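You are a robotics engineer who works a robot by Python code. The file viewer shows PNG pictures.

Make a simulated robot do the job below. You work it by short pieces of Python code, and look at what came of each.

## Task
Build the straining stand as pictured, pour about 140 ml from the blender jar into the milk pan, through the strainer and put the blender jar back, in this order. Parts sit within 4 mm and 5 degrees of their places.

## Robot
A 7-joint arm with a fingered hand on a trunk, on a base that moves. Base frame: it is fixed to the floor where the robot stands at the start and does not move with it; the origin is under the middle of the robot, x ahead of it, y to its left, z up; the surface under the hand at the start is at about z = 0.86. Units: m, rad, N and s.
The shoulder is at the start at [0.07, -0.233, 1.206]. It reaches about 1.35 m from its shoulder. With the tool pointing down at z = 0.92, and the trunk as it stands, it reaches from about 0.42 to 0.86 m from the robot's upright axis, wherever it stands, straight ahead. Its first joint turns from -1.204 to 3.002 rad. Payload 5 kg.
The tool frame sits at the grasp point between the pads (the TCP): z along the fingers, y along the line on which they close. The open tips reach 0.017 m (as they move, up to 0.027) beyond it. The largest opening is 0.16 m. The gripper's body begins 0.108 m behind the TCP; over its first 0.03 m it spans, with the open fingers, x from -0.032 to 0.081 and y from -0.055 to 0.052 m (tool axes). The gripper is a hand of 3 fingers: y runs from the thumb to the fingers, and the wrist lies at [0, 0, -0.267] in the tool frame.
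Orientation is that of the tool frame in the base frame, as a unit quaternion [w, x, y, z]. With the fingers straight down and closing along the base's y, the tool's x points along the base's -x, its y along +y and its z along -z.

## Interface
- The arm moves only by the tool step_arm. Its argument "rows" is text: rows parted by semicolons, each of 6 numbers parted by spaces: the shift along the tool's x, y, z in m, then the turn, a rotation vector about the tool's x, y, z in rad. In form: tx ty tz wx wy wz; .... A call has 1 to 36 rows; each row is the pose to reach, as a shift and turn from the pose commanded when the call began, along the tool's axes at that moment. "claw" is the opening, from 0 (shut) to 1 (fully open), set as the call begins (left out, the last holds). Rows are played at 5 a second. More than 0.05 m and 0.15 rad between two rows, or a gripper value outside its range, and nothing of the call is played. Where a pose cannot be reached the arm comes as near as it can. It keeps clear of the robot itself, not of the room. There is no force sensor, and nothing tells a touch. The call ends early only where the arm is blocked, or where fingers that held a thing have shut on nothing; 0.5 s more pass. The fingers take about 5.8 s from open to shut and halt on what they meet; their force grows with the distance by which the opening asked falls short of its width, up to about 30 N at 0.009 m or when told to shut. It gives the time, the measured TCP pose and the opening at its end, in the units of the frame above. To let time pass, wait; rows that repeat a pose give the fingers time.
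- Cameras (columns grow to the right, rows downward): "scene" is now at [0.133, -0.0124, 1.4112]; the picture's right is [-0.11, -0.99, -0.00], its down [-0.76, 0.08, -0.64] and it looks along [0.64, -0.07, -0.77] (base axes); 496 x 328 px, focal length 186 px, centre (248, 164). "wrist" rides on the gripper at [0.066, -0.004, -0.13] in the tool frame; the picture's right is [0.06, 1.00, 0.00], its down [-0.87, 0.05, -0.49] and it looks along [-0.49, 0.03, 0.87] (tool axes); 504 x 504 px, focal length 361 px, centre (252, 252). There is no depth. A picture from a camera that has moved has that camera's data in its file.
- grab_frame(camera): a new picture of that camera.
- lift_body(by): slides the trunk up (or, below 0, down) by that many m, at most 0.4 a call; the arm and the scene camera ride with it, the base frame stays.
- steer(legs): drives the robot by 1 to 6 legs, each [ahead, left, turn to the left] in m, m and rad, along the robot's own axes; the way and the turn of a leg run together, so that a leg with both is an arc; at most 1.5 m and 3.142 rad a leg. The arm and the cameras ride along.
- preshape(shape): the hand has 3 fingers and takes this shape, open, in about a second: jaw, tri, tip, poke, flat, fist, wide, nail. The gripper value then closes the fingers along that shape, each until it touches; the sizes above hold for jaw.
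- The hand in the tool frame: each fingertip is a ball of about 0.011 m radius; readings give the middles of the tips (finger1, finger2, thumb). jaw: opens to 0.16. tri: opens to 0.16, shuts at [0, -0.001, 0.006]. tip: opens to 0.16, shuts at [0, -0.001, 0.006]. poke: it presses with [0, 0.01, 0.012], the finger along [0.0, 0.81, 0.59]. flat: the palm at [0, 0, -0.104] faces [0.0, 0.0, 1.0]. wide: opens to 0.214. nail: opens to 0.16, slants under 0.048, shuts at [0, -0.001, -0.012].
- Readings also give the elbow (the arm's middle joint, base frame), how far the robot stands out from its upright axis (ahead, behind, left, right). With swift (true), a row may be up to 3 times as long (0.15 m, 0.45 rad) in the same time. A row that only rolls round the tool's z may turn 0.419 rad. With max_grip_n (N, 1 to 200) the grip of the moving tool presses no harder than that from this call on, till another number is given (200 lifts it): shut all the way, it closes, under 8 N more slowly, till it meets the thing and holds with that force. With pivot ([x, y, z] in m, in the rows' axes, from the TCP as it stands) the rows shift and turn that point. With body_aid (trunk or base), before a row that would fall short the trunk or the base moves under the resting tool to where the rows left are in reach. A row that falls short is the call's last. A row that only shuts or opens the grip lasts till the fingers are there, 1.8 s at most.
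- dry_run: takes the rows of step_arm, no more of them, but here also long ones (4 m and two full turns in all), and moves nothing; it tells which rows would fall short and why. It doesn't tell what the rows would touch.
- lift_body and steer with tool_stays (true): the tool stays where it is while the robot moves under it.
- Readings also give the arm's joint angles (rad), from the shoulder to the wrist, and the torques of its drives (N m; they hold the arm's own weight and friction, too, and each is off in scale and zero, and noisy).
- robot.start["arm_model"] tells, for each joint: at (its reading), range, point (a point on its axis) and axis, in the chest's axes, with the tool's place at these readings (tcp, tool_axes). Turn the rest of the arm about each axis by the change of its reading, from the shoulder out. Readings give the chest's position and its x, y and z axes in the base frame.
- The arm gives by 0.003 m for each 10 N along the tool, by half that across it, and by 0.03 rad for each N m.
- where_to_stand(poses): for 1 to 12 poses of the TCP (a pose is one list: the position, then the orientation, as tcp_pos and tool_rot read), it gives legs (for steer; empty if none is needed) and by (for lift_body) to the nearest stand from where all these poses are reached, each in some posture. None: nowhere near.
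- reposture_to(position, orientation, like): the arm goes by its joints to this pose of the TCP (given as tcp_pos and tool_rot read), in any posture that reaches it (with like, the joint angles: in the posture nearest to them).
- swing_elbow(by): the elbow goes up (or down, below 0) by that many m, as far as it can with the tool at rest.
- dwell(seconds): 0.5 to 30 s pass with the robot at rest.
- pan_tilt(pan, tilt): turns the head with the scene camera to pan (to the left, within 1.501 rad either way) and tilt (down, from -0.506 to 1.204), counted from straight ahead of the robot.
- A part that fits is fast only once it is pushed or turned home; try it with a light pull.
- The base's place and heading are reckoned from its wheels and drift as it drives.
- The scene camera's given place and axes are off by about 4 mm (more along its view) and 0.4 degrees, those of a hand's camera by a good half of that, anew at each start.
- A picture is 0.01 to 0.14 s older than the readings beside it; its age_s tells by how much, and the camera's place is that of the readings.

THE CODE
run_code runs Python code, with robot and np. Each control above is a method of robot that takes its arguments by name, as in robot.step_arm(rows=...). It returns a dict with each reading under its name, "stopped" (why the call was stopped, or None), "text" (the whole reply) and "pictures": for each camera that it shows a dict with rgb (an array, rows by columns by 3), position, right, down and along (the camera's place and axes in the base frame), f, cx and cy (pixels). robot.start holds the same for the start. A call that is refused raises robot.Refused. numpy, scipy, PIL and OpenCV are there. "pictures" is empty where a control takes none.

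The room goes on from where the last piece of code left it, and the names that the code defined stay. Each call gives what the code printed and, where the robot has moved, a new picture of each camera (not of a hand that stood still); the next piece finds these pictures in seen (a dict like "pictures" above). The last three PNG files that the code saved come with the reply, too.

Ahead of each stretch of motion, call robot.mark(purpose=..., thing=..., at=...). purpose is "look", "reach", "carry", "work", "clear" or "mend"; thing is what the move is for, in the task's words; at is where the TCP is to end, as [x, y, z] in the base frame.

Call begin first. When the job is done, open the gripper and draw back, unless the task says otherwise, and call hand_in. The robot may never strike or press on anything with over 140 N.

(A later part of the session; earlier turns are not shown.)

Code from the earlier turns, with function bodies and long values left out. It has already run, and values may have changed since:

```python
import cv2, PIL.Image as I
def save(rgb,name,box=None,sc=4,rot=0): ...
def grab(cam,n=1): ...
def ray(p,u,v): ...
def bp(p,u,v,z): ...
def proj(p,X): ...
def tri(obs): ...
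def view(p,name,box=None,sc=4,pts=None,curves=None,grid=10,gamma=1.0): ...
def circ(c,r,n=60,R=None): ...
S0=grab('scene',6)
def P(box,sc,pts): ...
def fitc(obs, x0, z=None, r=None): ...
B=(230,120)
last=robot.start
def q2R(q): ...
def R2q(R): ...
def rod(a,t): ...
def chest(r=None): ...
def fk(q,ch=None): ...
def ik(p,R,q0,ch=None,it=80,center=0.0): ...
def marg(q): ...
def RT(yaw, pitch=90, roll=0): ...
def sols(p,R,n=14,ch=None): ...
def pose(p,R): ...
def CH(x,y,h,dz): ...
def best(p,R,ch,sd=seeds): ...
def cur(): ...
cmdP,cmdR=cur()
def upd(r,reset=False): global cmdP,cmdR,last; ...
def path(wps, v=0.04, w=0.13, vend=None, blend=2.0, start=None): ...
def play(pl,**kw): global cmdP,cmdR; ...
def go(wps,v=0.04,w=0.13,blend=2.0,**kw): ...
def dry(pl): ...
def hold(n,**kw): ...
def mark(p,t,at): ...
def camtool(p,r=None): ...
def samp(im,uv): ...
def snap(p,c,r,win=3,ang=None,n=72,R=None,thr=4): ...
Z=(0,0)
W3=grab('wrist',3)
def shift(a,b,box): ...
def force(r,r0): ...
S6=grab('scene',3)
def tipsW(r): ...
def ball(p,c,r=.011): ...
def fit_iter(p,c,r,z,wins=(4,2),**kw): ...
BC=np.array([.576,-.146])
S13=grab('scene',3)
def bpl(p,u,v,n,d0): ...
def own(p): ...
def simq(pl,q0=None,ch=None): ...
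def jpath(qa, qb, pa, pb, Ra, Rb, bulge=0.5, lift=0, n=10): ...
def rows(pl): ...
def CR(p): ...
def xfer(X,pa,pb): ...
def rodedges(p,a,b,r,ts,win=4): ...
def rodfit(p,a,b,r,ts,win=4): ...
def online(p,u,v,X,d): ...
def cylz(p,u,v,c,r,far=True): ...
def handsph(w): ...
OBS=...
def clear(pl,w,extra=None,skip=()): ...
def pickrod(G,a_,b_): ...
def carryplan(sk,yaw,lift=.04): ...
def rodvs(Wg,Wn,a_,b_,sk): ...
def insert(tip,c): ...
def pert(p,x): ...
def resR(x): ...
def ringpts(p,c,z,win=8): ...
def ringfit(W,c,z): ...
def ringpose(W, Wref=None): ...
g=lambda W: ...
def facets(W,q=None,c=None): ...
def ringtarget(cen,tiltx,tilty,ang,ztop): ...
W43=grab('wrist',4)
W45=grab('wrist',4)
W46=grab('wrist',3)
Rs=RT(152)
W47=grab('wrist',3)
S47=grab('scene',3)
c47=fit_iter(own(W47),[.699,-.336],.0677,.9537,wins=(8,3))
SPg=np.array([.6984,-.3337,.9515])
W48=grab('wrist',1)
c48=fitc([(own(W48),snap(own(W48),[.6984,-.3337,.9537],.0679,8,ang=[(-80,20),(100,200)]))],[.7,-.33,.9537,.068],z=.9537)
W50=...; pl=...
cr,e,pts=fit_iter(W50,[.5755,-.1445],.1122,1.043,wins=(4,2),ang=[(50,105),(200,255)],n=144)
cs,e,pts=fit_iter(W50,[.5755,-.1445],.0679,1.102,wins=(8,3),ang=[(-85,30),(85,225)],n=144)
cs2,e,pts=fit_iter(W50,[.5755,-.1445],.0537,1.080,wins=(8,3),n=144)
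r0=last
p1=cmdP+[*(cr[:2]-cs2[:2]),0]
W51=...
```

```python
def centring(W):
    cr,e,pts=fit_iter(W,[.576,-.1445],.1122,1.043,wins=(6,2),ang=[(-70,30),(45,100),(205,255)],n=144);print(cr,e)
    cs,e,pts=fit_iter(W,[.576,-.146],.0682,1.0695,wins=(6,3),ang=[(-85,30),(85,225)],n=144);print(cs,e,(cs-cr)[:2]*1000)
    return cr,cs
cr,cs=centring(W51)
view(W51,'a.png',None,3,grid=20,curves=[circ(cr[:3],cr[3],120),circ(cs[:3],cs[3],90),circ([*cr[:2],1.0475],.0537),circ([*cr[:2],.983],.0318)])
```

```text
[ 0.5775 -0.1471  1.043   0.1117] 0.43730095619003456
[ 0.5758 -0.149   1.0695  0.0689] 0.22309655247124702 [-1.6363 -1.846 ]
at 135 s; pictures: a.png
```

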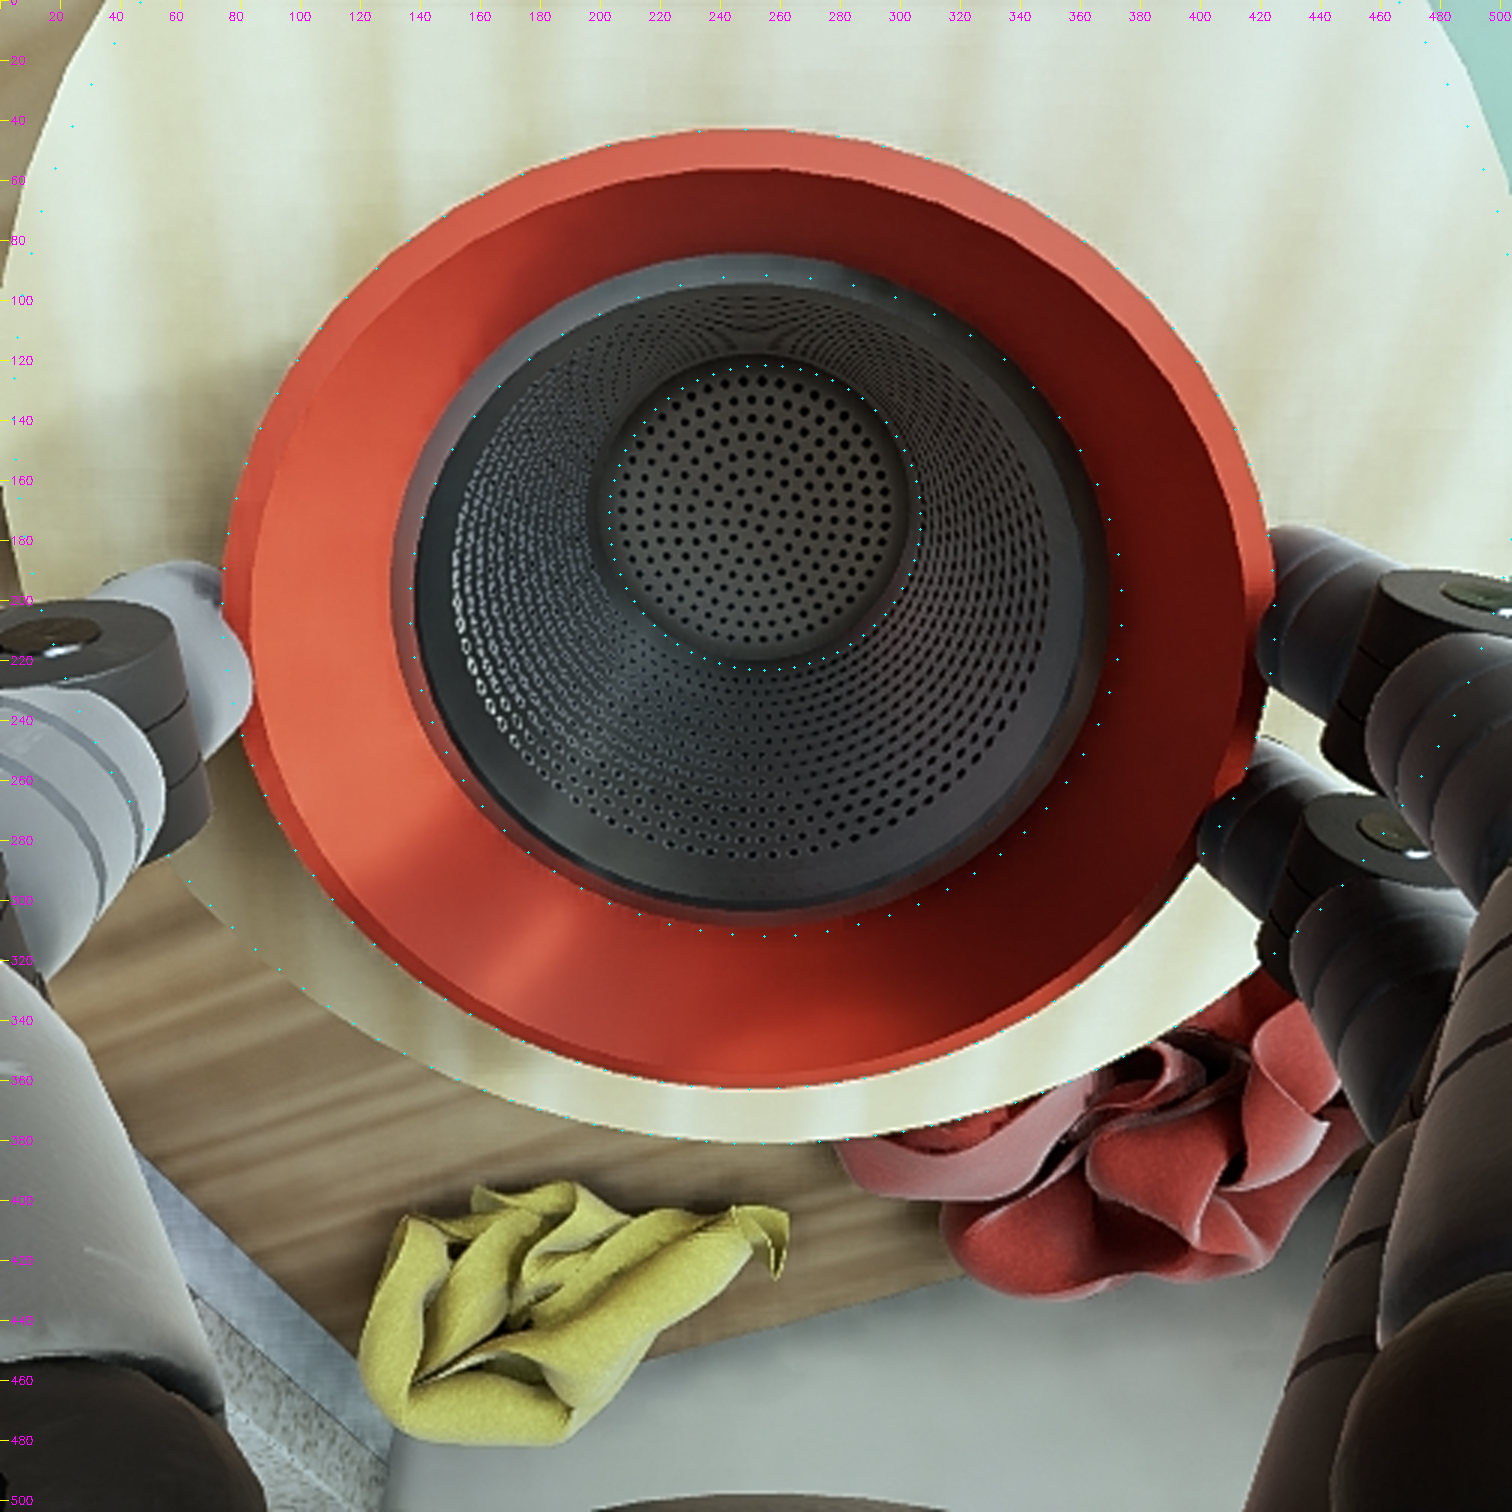

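```python
rp=P(Z,3,[(118,0),(65,80),(25,180),(0,290),(3,500),(22,590),(170,865),(400,1052),(750,1143),(1100,1067),(1255,968),(1425,0),(1470,80),(1510,190)])
cr,e=fitc([(W51,rp)],[.576,-.146,1.043,.112],r=.1122);print(cr,e)
pts=snap(W51,cs[:3],cs[3],3,ang=[(-85,30),(85,225)],n=144)
cs,e=fitc([(W51,pts)],cs,r=.0683);print(cs,e,(cs-cr)*1000)
cb,e=fitc([(W51,P(Z,3,[(389,585),(750,254),(1111,590),(750,925),(490,352),(1010,810)]))],cs,r=.0537);print(cb,e,(cb-cr)*1000)
```

```text
[ 0.5755 -0.1466  1.0442  0.1122] 0.6097422248598475
[ 0.5753 -0.1487  1.0707  0.0683] 0.23781023544884997 [ -0.1748  -2.0573  26.4856 -43.9   ]
[ 0.574  -0.1485  1.0473  0.0537] 1.0872880893634878 [ -1.517  -1.856   3.087 -58.5  ]
at 135 s; pictures: none, as the robot has not moved
```

```python
p1=cmdP+[.0003,.0018,0]
go([(p1+[0,0,.003],None,.004),(p1+[0,0,.0005],None,.003)],blend=0);print(force(last,r0))
W52=grab('wrist',3)
def centring(W,c0,s0):
    pts=snap(W,c0[:3],.1122,9,ang=[(-70,10),(58,72),(85,105),(200,222),(240,250)],n=144);cr,e=fitc([(W,pts)],c0,r=.1122)
    pts=fit_iter(W,s0,.0683,s0[2],wins=(4,2),ang=[(-85,30),(85,225)],n=144)[2];cs,e2=fitc([(W,pts)],s0,r=.0683);print(cr,e,cs,e2,(cs-cr)[:3]*1000);return cr,cs
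cr2,cs2=centring(W52,cr,np.r_[xfer(cs[:3],W51,W52),.0683])
view(W52,'a.png',None,2,grid=20,curves=[circ(cr2[:3],cr2[3],120),circ(cs2[:3],cs2[3],90)])
```

```text
t 135.8 stop None tcp [ 0.5779 -0.1451  1.068 ] err mm [ 0.2 -0.5  2. ] rot [-0.11  0.03  0.34] w 0.1244 q [ 1.82  0.6  -2.09  2.22 -1.16 -0.06  2.03] chest [0.0072, -0.0046, 1.5044]
[-0.7  0.5  2.3]
[ 0.5748 -0.1455  1.0444  0.1122] 2.0971306062609036 [ 0.5776 -0.1461  1.0694  0.0683] 0.22934725110257626 [ 2.8528 -0.635  24.992 ]
at 136 s; pictures: scene, wrist, a.png
```

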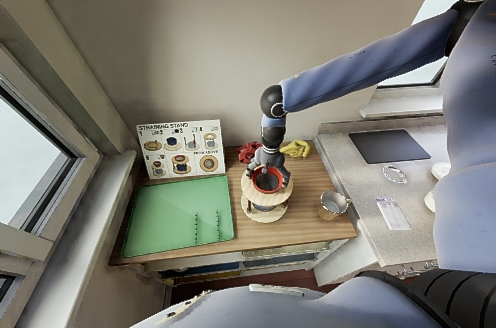

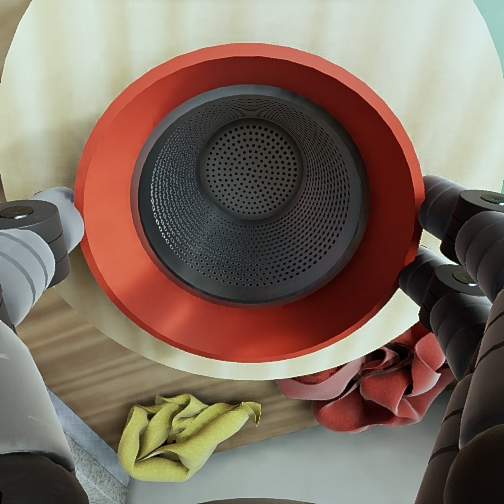

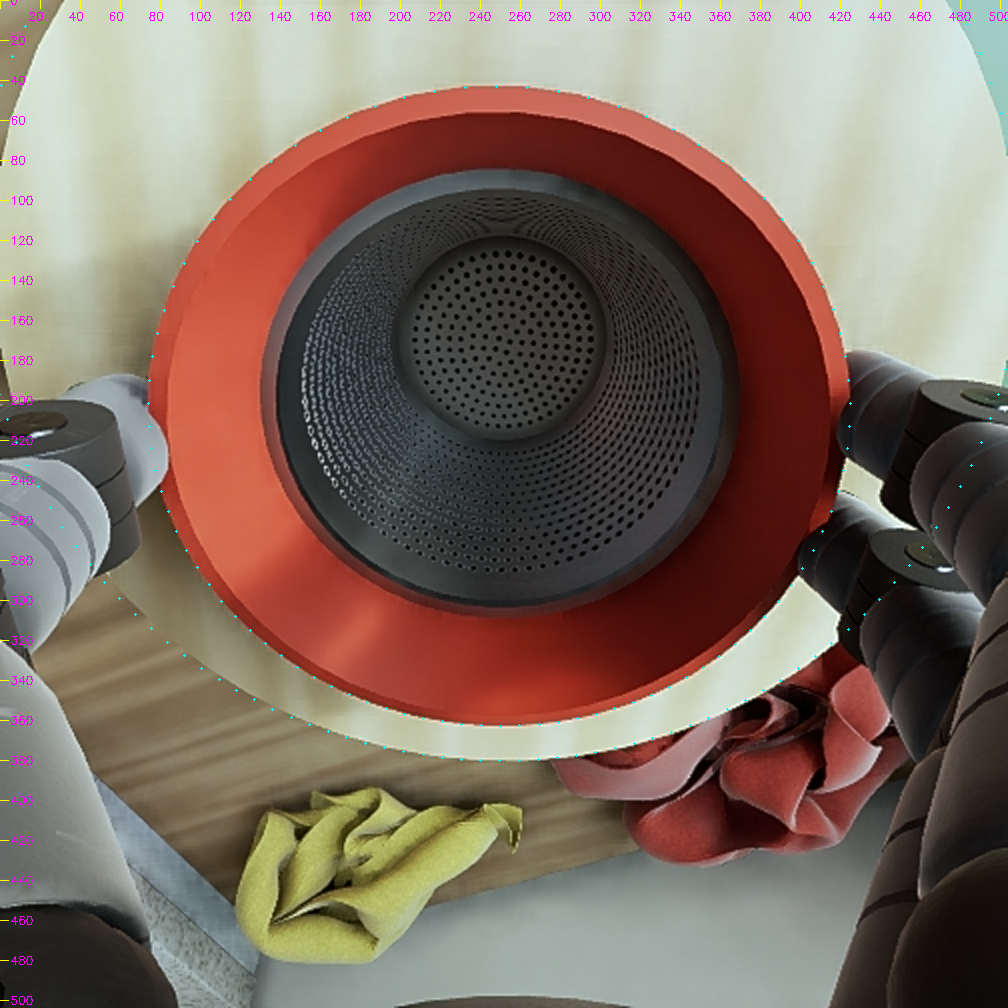

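```python
def robust(W,pts,c0,**kw):
    for _ in range(4):
        c,e=fitc([(W,pts)],c0,**kw);d=np.array([np.linalg.norm(bp(W,u,v,c[2])[:2]-c[:2])-c[3] for u,v in pts]);pts=[q for q,k in zip(pts,np.abs(d)<1.8*d.std()+1e-4) if k]
    return c,e,len(pts)
pts=snap(W52,[.577,-.1455,1.044],.1122,5,ang=[(-70,10),(58,72),(85,105),(200,222)],n=240);print(robust(W52,pts,cr,r=.1122))
B47=(220,130);B13=(80,130)
j0=P(B,8,[(947,250),(975,205),(1045,184),(1150,208),(1230,270),(1260,335),(1230,385),(1160,400),(1050,372),(975,312)])
j47=P(B47,9,[(902,615),(925,567),(990,543),(1080,575),(1135,635),(1148,690),(1115,742),(1060,757),(990,738),(930,688)])
j13=P(B13,5,[(1237,280),(1255,250),(1295,239),(1350,256),(1385,300),(1380,338),(1335,362),(1285,350),(1250,318)])
print(fitc([(S0,j0),(S47,j47),(S13,j13)],[.49,-.43,.97,.06]))
print(fitc([(S0,j0),(S47,j47),(S13,j13),(W43,P(Z,3,[(3,620),(25,665),(40,725)]))],[.49,-.43,.97,.06]))
print('bottom',fitc([(W43,P(Z,3,[(3,378),(70,400),(130,445),(168,505),(181,570),(172,628)]))],[.49,-.43,.866,.045],z=.867))
print('handle',tri([(S0,*P(B,8,[(1274,285)])[0]),(S47,*P(B47,9,[(1175,637)])[0]),(S13,*P(B13,5,[(1406,297)])[0])]))
print('check ring',fit_iter(S47,[.576,-.146],.112,1.043,wins=(2,1.5))[:2],'strainer',fit_iter(S6,[.699,-.335],.068,.9535,wins=(1.5,1),ang=[(-110,60)])[:2],fit_iter(S47,[.699,-.335],.068,.9535,wins=(1.5,1),ang=[(-110,50)])[:2])
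view(S47,'a.png',(305,180,365,230),20,grid=5)
```

```text
(array([ 0.5773, -0.1448,  1.0428,  0.1122]), np.float64(0.28451783372805517), 63)
(array([ 0.4903, -0.4313,  0.9746,  0.0575]), np.float64(0.28345211431942186))
(array([ 0.4799, -0.4218,  0.989 ,  0.0552]), np.float64(0.7034065806914723))
bottom (array([ 0.4809, -0.4425,  0.867 ,  0.0489]), np.float64(0.669223199937279))
handle (array([ 0.4928, -0.5165,  0.9606]), [array([0.24, 0.24]), array([-0.02,  0.23]), array([-0.14, -0.47])])
check ring (array([ 0.5808, -0.1419,  1.043 ,  0.114 ]), np.float64(0.3579732965459526)) strainer (array([ 0.7061, -0.334 ,  0.9535,  0.0645]), np.float64(0.2660524277390971)) (array([ 0.7075, -0.3333,  0.9535,  0.0656]), np.float64(0.26770104459866695))
at 136 s; pictures: a.png
```

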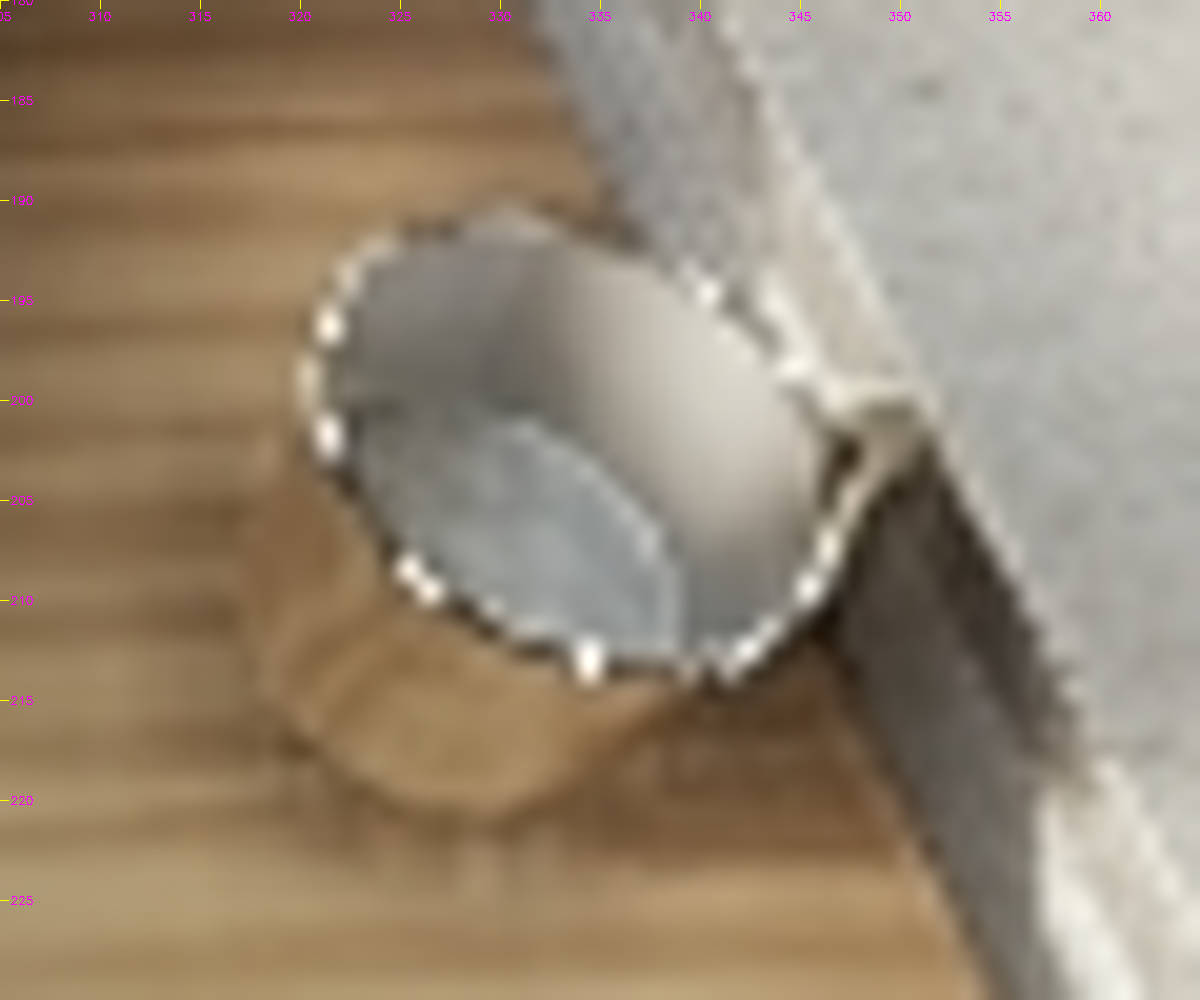

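```python
JC=np.array([.483,-.437,.918])
def pourpose(hd,pitch,tilt,lipP,lip=(.056,.057)):
    R=RT(hd,pitch+tilt);h=np.array([np.cos(np.radians(hd)),np.sin(np.radians(hd)),0]);u=np.array([0,0,1.]);t=np.radians(tilt)
    c=np.array(lipP)-lip[0]*(np.cos(t)*h-np.sin(t)*u)-lip[1]*(np.sin(t)*h+np.cos(t)*u)
    return c-R@[0,0,.006],R
for pitch in (40,50):
    Rj=RT(92,pitch);Pj=JC-Rj@[0,0,.006]
    pl=path([(cmdP+[0,0,.06],None),(Pj+[0,-.03,.15],Rj),(Pj,Rj)]);o=simq(pl);qj=o[-1][0]
    print(pitch,'grasp',qj.round(2),max(e for q,e in o).round(4),min(marg(q) for q,e in o).round(2),fk(qj)[2][3].round(2))
    for hd in (92,110,130,150,170):
        h=np.array([np.cos(np.radians(hd)),np.sin(np.radians(hd)),0]);L=np.array([.576,-.146,1.105])-.015*h
        pl=path([(Pj+[0,0,.2],None),pourpose(hd,pitch,20,L+[0,0,.08])]+[pourpose(hd,pitch,t,L) for t in (50,60,75)],start=(Pj,Rj));o=simq(pl,qj)
        print('   ',hd,o[-1][0].round(2),max(e for q,e in o).round(4),min(marg(q) for q,e in o).round(2),fk(o[-1][0])[2][3].round(2))
```

```text
40 grasp [ 1.56  1.42 -2.34  1.82 -0.52  0.65  1.95] 0.0001 0.23 [ 0.19 -0.79  1.48]
    92 [ 1.97  0.5  -2.15  2.17 -1.47  0.13  3.  ] 0.04 0.0 [ 0.55 -0.47  1.68]
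    110 [ 1.99  0.44 -2.17  2.25 -1.45 -0.04  2.93] 0.0 0.01 [ 0.56 -0.45  1.7 ]
    130 [ 2.    0.45 -2.18  2.28 -1.39 -0.18  2.62] 0.0 0.08 [ 0.55 -0.45  1.7 ]
    150 [ 2.02  0.48 -2.2   2.3  -1.29 -0.3   2.26] 0.0 0.18 [ 0.54 -0.47  1.7 ]
    170 [ 2.02  0.54 -2.2   2.32 -1.16 -0.39  1.86] 0.0 0.2 [ 0.53 -0.5   1.7 ]
50 grasp [ 1.63  1.43 -2.33  1.91 -0.63  0.44  1.97] 0.0001 0.23 [ 0.18 -0.79  1.48]
    92 [ 2.02  0.32 -2.27  2.1  -1.47  0.2   3.  ] 0.0565 0.0 [ 0.57 -0.38  1.72]
    110 [ 2.02  0.28 -2.27  2.23 -1.47 -0.02  3.  ] 0.0119 0.0 [ 0.58 -0.36  1.72]
    130 [ 2.01  0.29 -2.26  2.3  -1.47 -0.25  2.81] 0.0 0.0 [ 0.58 -0.37  1.71]
    150 [ 1.99  0.36 -2.23  2.35 -1.42 -0.45  2.48] 0.0001 0.05 [ 0.57 -0.41  1.7 ]
    170 [ 1.99  0.47 -2.22  2.38 -1.26 -0.61  2.04] 0.0001 0.13 [ 0.55 -0.46  1.69]
at 136 s; pictures: none, as the robot has not moved
```

```python
mark('clear','strainer',cmdP+[0,0,.05])
hold(1,claw=.96)
W53=grab('wrist',3)
OBS.pop('strainer');OBS['strainer']=(.576,-.146,.069,1.071);OBS['jar']=(.483,-.437,.058,.978)
Rj=RT(92,40);Pj=JC-Rj@[0,0,.006]
pl=path([(cmdP+[0,0,.06],None,.025),(np.array([.50,-.40,1.115]),RT(105,52)),(Pj+[0,-.035,.115],Rj,.025)],w=.12)
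cl=clear(pl[3:],.155);t=robot.dry_run(rows=rows(pl+[(Pj,Rj)]))['text'];print(t)
if cl>.015 and 'every row' in t:
    mark('reach','blender jar',Pj)
    play(pl)
    W54=grab('wrist',6);S54=grab('scene',3)
    view(W54,'a.png',None,3,grid=20)
    view(S54,'b.png',(220,130,400,250),8)
```

```text
t 137.1 stop None tcp [ 0.5771 -0.1447  1.0662] err mm [-0.6 -0.1  0.2] rot [-0.11  0.03  0.46] w 0.1527 q [ 1.82  0.61 -2.09  2.22 -1.16 -0.06  2.03] chest [0.0072, -0.0046, 1.5044]
{'jar': (0.048, 14, 12), 'table': (0.145, 14, 12), 'stand': (0.059, 5, 12), 'strainer': (0.036, 3, 12)}
every row is in reach
fingertips at the last pose, as now bent (base frame): [[0.57, -0.424, 0.931], [0.572, -0.444, 0.908], [0.395, -0.442, 0.92]]
t 141.2 stop None tcp [ 0.4844 -0.4768  1.038 ] err mm [ 1.2 -0.2  1.1] rot [ 0.16 -0.01  0.14] w 0.1528 q [ 1.7   1.58 -2.16  1.91 -0.87  0.69  1.9 ] chest [0.0036, -0.0094, 1.5068]
at 141 s; pictures: scene, wrist, a.png, b.png
```

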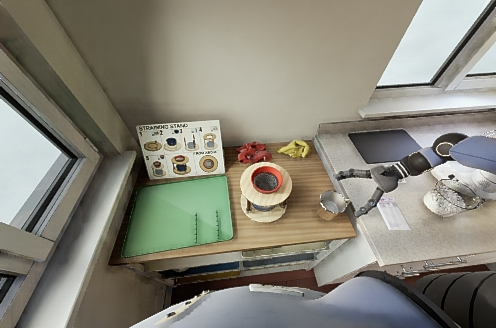

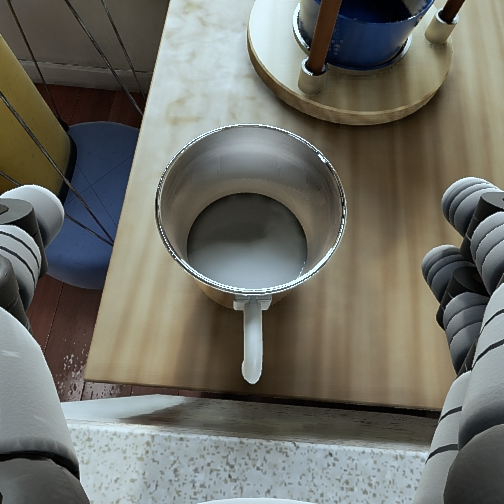

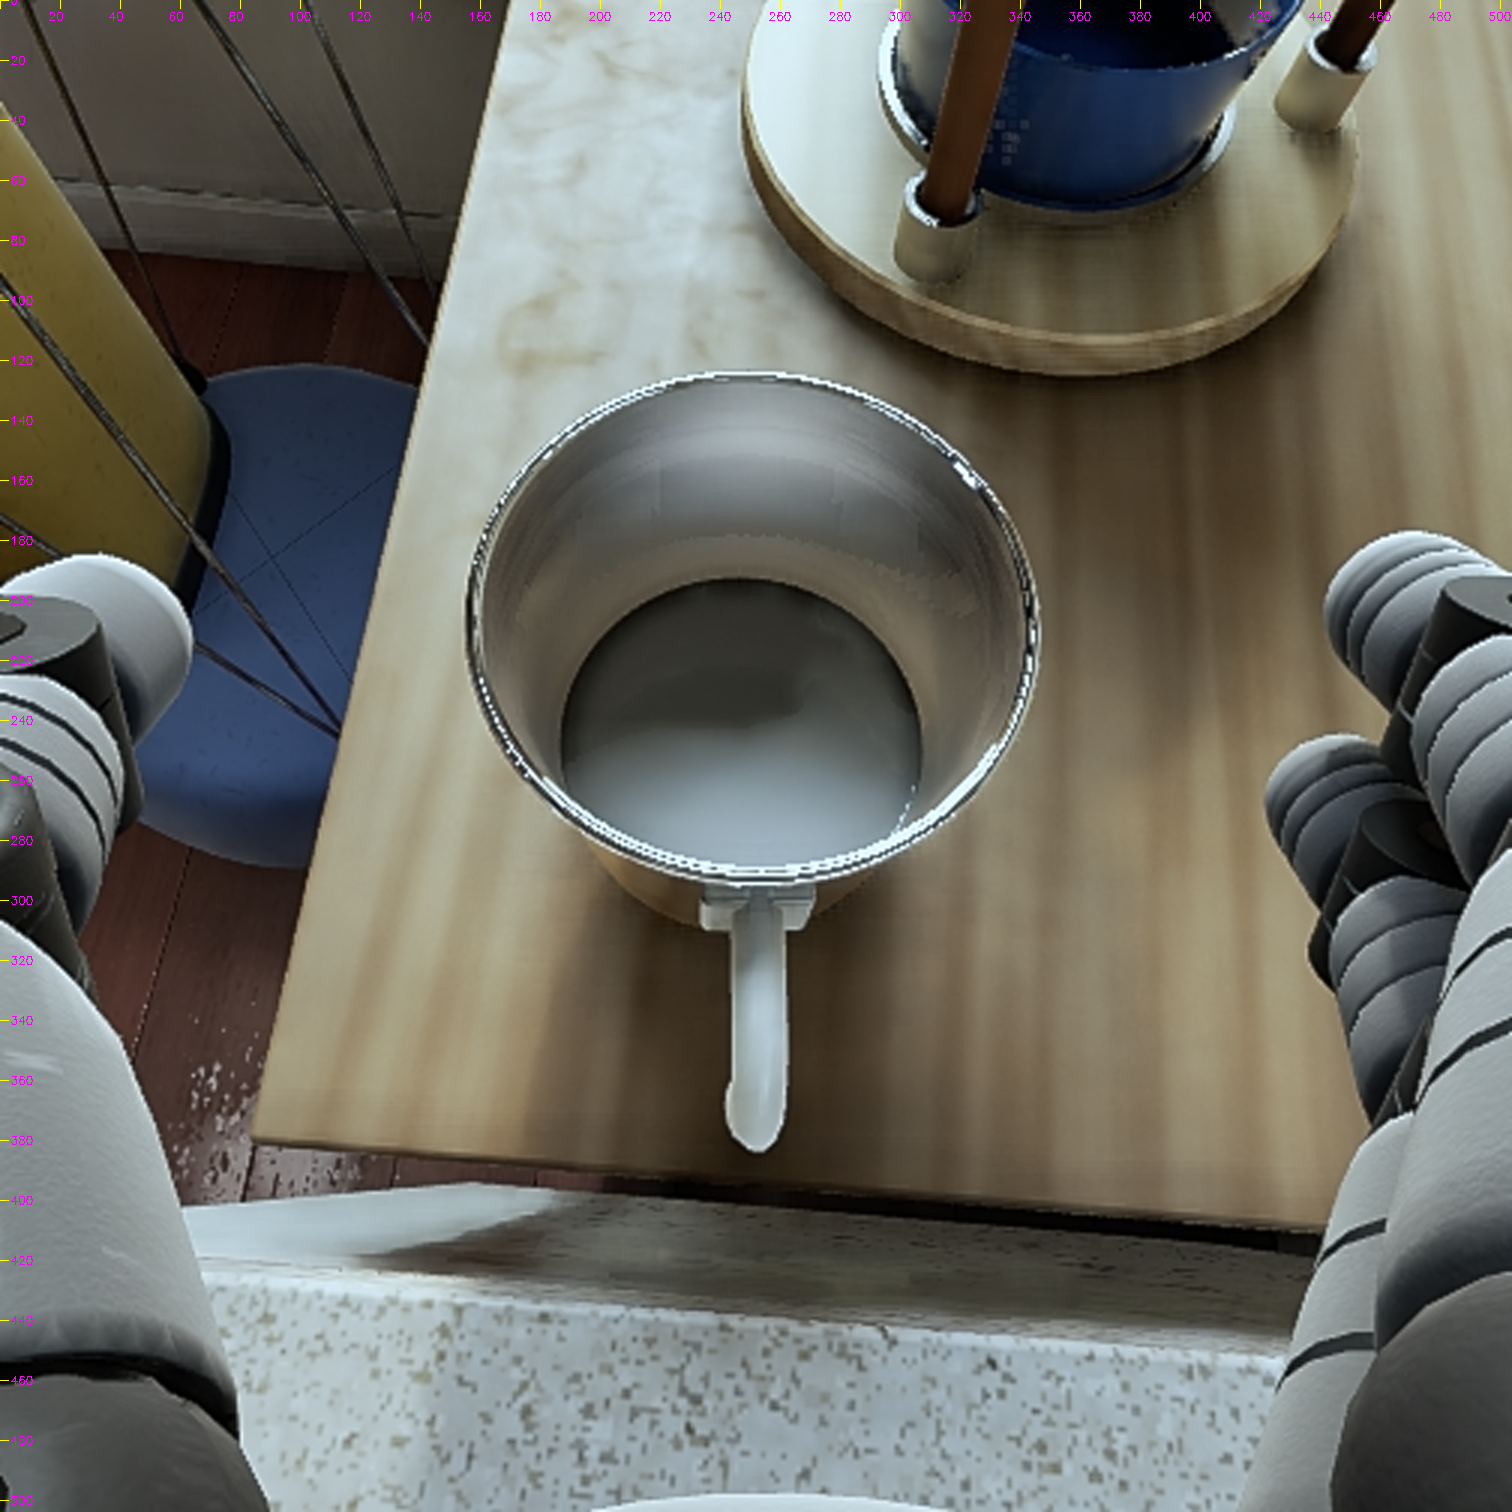

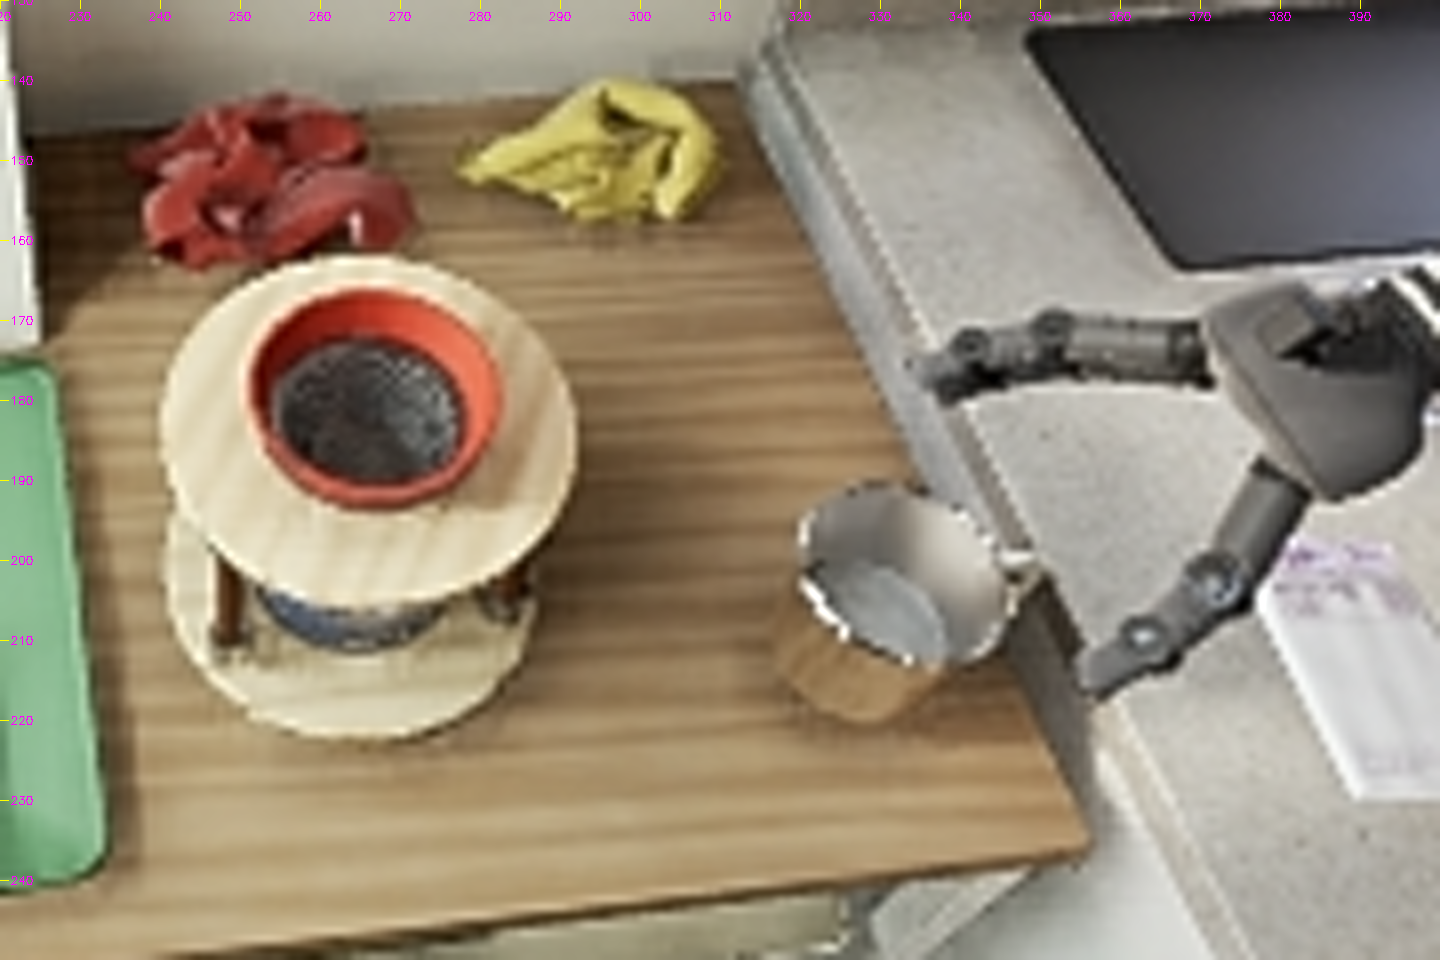

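```python
jr=P(Z,3,[(465,610),(500,495),(600,408),(750,370),(900,410),(1005,510),(1041,635),(1005,765),(900,852),(760,888),(610,848),(500,745)])
ji=P(Z,3,[(561,745),(590,660),(660,598),(745,577),(830,602),(895,665),(921,750),(908,812)])
for z in (.97,.975,.98,.985): print(fitc([(W54,jr)],[.48,-.44,z,.056],z=z))
for z in (.87,.88,.89,.90,.91,.92): print(fitc([(W54,ji)],[.48,-.44,z,.056],z=z))
print(fitc([(W54,jr),(W43,P(Z,3,[(3,620),(25,665),(40,725)]))],[.49,-.43,.97,.06]))
print('plate check',fit_iter(W54,BC,.117,.865,wins=(3,2),ang=[(-150,-60)],n=144)[:2],bp(W54,943/3,200/3,.908),bp(W54,1345/3,50/3,.908))
print('handle',[bp(W54,757/3,1152/3,z) for z in (.92,.94,.96)],W54['position'])
im=W54['rgb'][115:305,145:355];im=cv2.resize(im,None,fx=7,fy=7,interpolation=cv2.INTER_CUBIC)
lab=cv2.cvtColor(im,cv2.COLOR_RGB2LAB).astype(float);lab[...,1:]=128+(lab[...,1:]-128)*4
I.fromarray(cv2.cvtColor(np.clip(lab,0,255).astype(np.uint8),cv2.COLOR_LAB2RGB)).save('a.png')
```

```text
(array([ 0.4824, -0.4234,  0.97  ,  0.061 ]), np.float64(0.44995720448545223))
(array([ 0.4824, -0.4262,  0.975 ,  0.0595]), np.float64(0.4499572044854616))
(array([ 0.4823, -0.4289,  0.98  ,  0.058 ]), np.float64(0.44995720448542376))
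(array([ 0.4823, -0.4317,  0.985 ,  0.0565]), np.float64(0.44995720448545184))
(array([ 0.4826, -0.4139,  0.87  ,  0.054 ]), np.float64(0.5437832588952864))
(array([ 0.4825, -0.4179,  0.88  ,  0.0522]), np.float64(0.5437832588952919))
(array([ 0.4824, -0.4219,  0.89  ,  0.0504]), np.float64(0.5437832588952805))
(array([ 0.4824, -0.4259,  0.9   ,  0.0486]), np.float64(0.5437832588952878))
(array([ 0.4823, -0.4299,  0.91  ,  0.0468]), np.float64(0.5437832588953283))
(array([ 0.4823, -0.4339,  0.92  ,  0.0451]), np.float64(0.5437832588952816))
(array([ 0.4823, -0.4304,  0.9827,  0.0572]), np.float64(0.5265725651538595))
plate check (array([ 0.579 , -0.1442,  0.865 ,  0.1186]), np.float64(0.22259409584289058)) [ 0.5325 -0.2337  0.908 ] [ 0.6774 -0.1425  0.908 ]
handle [array([ 0.4932, -0.5315,  0.92  ]), array([ 0.4922, -0.5318,  0.94  ]), array([ 0.4912, -0.532 ,  0.96  ])] [ 0.4808 -0.5347  1.1731]
at 141 s; pictures: a.png
```

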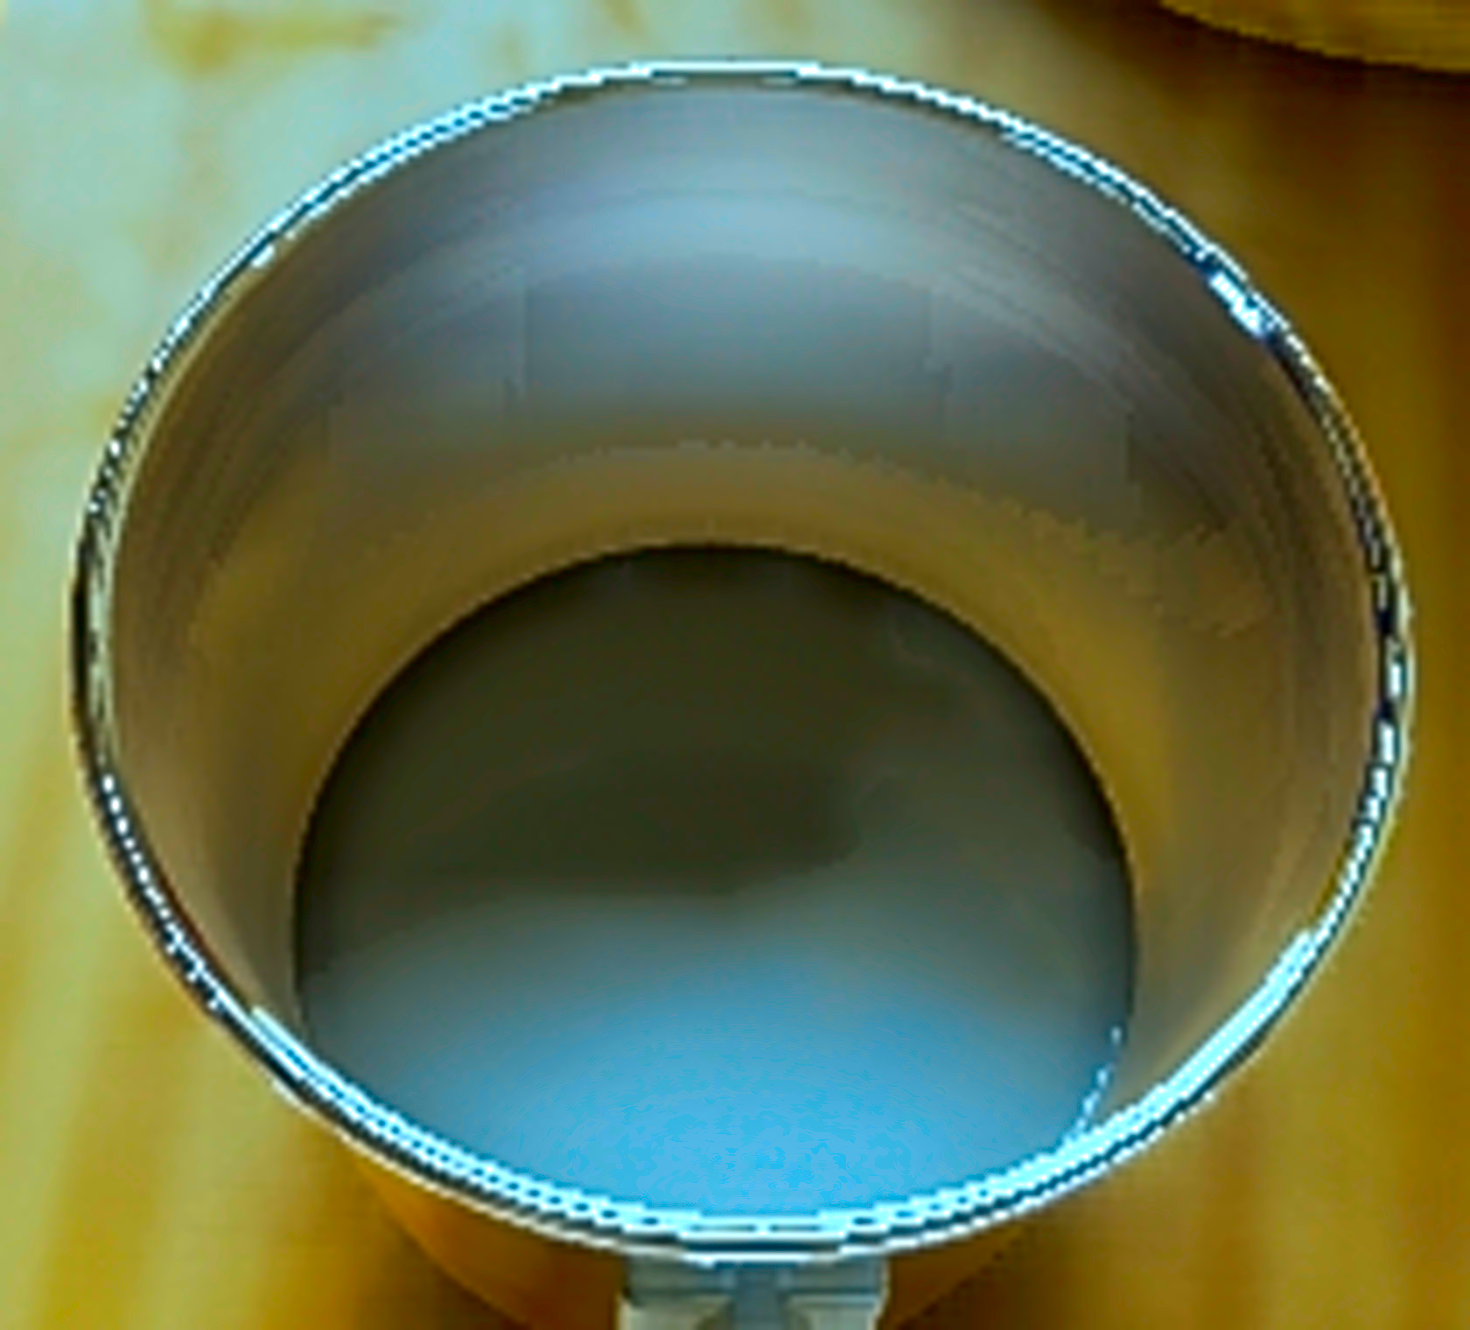

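```python
PITCH=42;HD=95
JC=np.array([.4812,-.431,.923]);Rj=RT(HD,PITCH);Pj=JC-Rj@[0,0,.006]
r0=last;ft=np.array(last['fingertips'])
go([(Pj+[0,-.012,.035],Rj,.025),(Pj,None,.012)],claw=.82)
print(last['fingertips'],force(last,r0))
W55=grab('wrist',6);S55=grab('scene',3);r55=last
view(W55,'a.png',None,3,grid=20,curves=[circ([.4823,-.4304,.9827],.0572),circ([.4823,-.4304,.911],.0466)])
view(S55,'b.png',(300,150,420,250),10)
```

```text
t 143.2 stop None tcp [ 0.4828 -0.436   0.9284] err mm [ 1.2 -0.6  1.4] rot [ 0.12 -0.05  0.3 ] w 0.1297 q [ 1.42  1.43 -2.12  1.85 -0.65  0.6   1.89] chest [0.0049, -0.0089, 1.5045]
[[0.0154, 0.0759, 0.0067], [-0.0143, 0.0756, 0.0064], [0.0006, -0.0771, 0.0044]] [  3.9  10.8 -10.7]
at 143 s; pictures: scene, wrist, a.png, b.png
```

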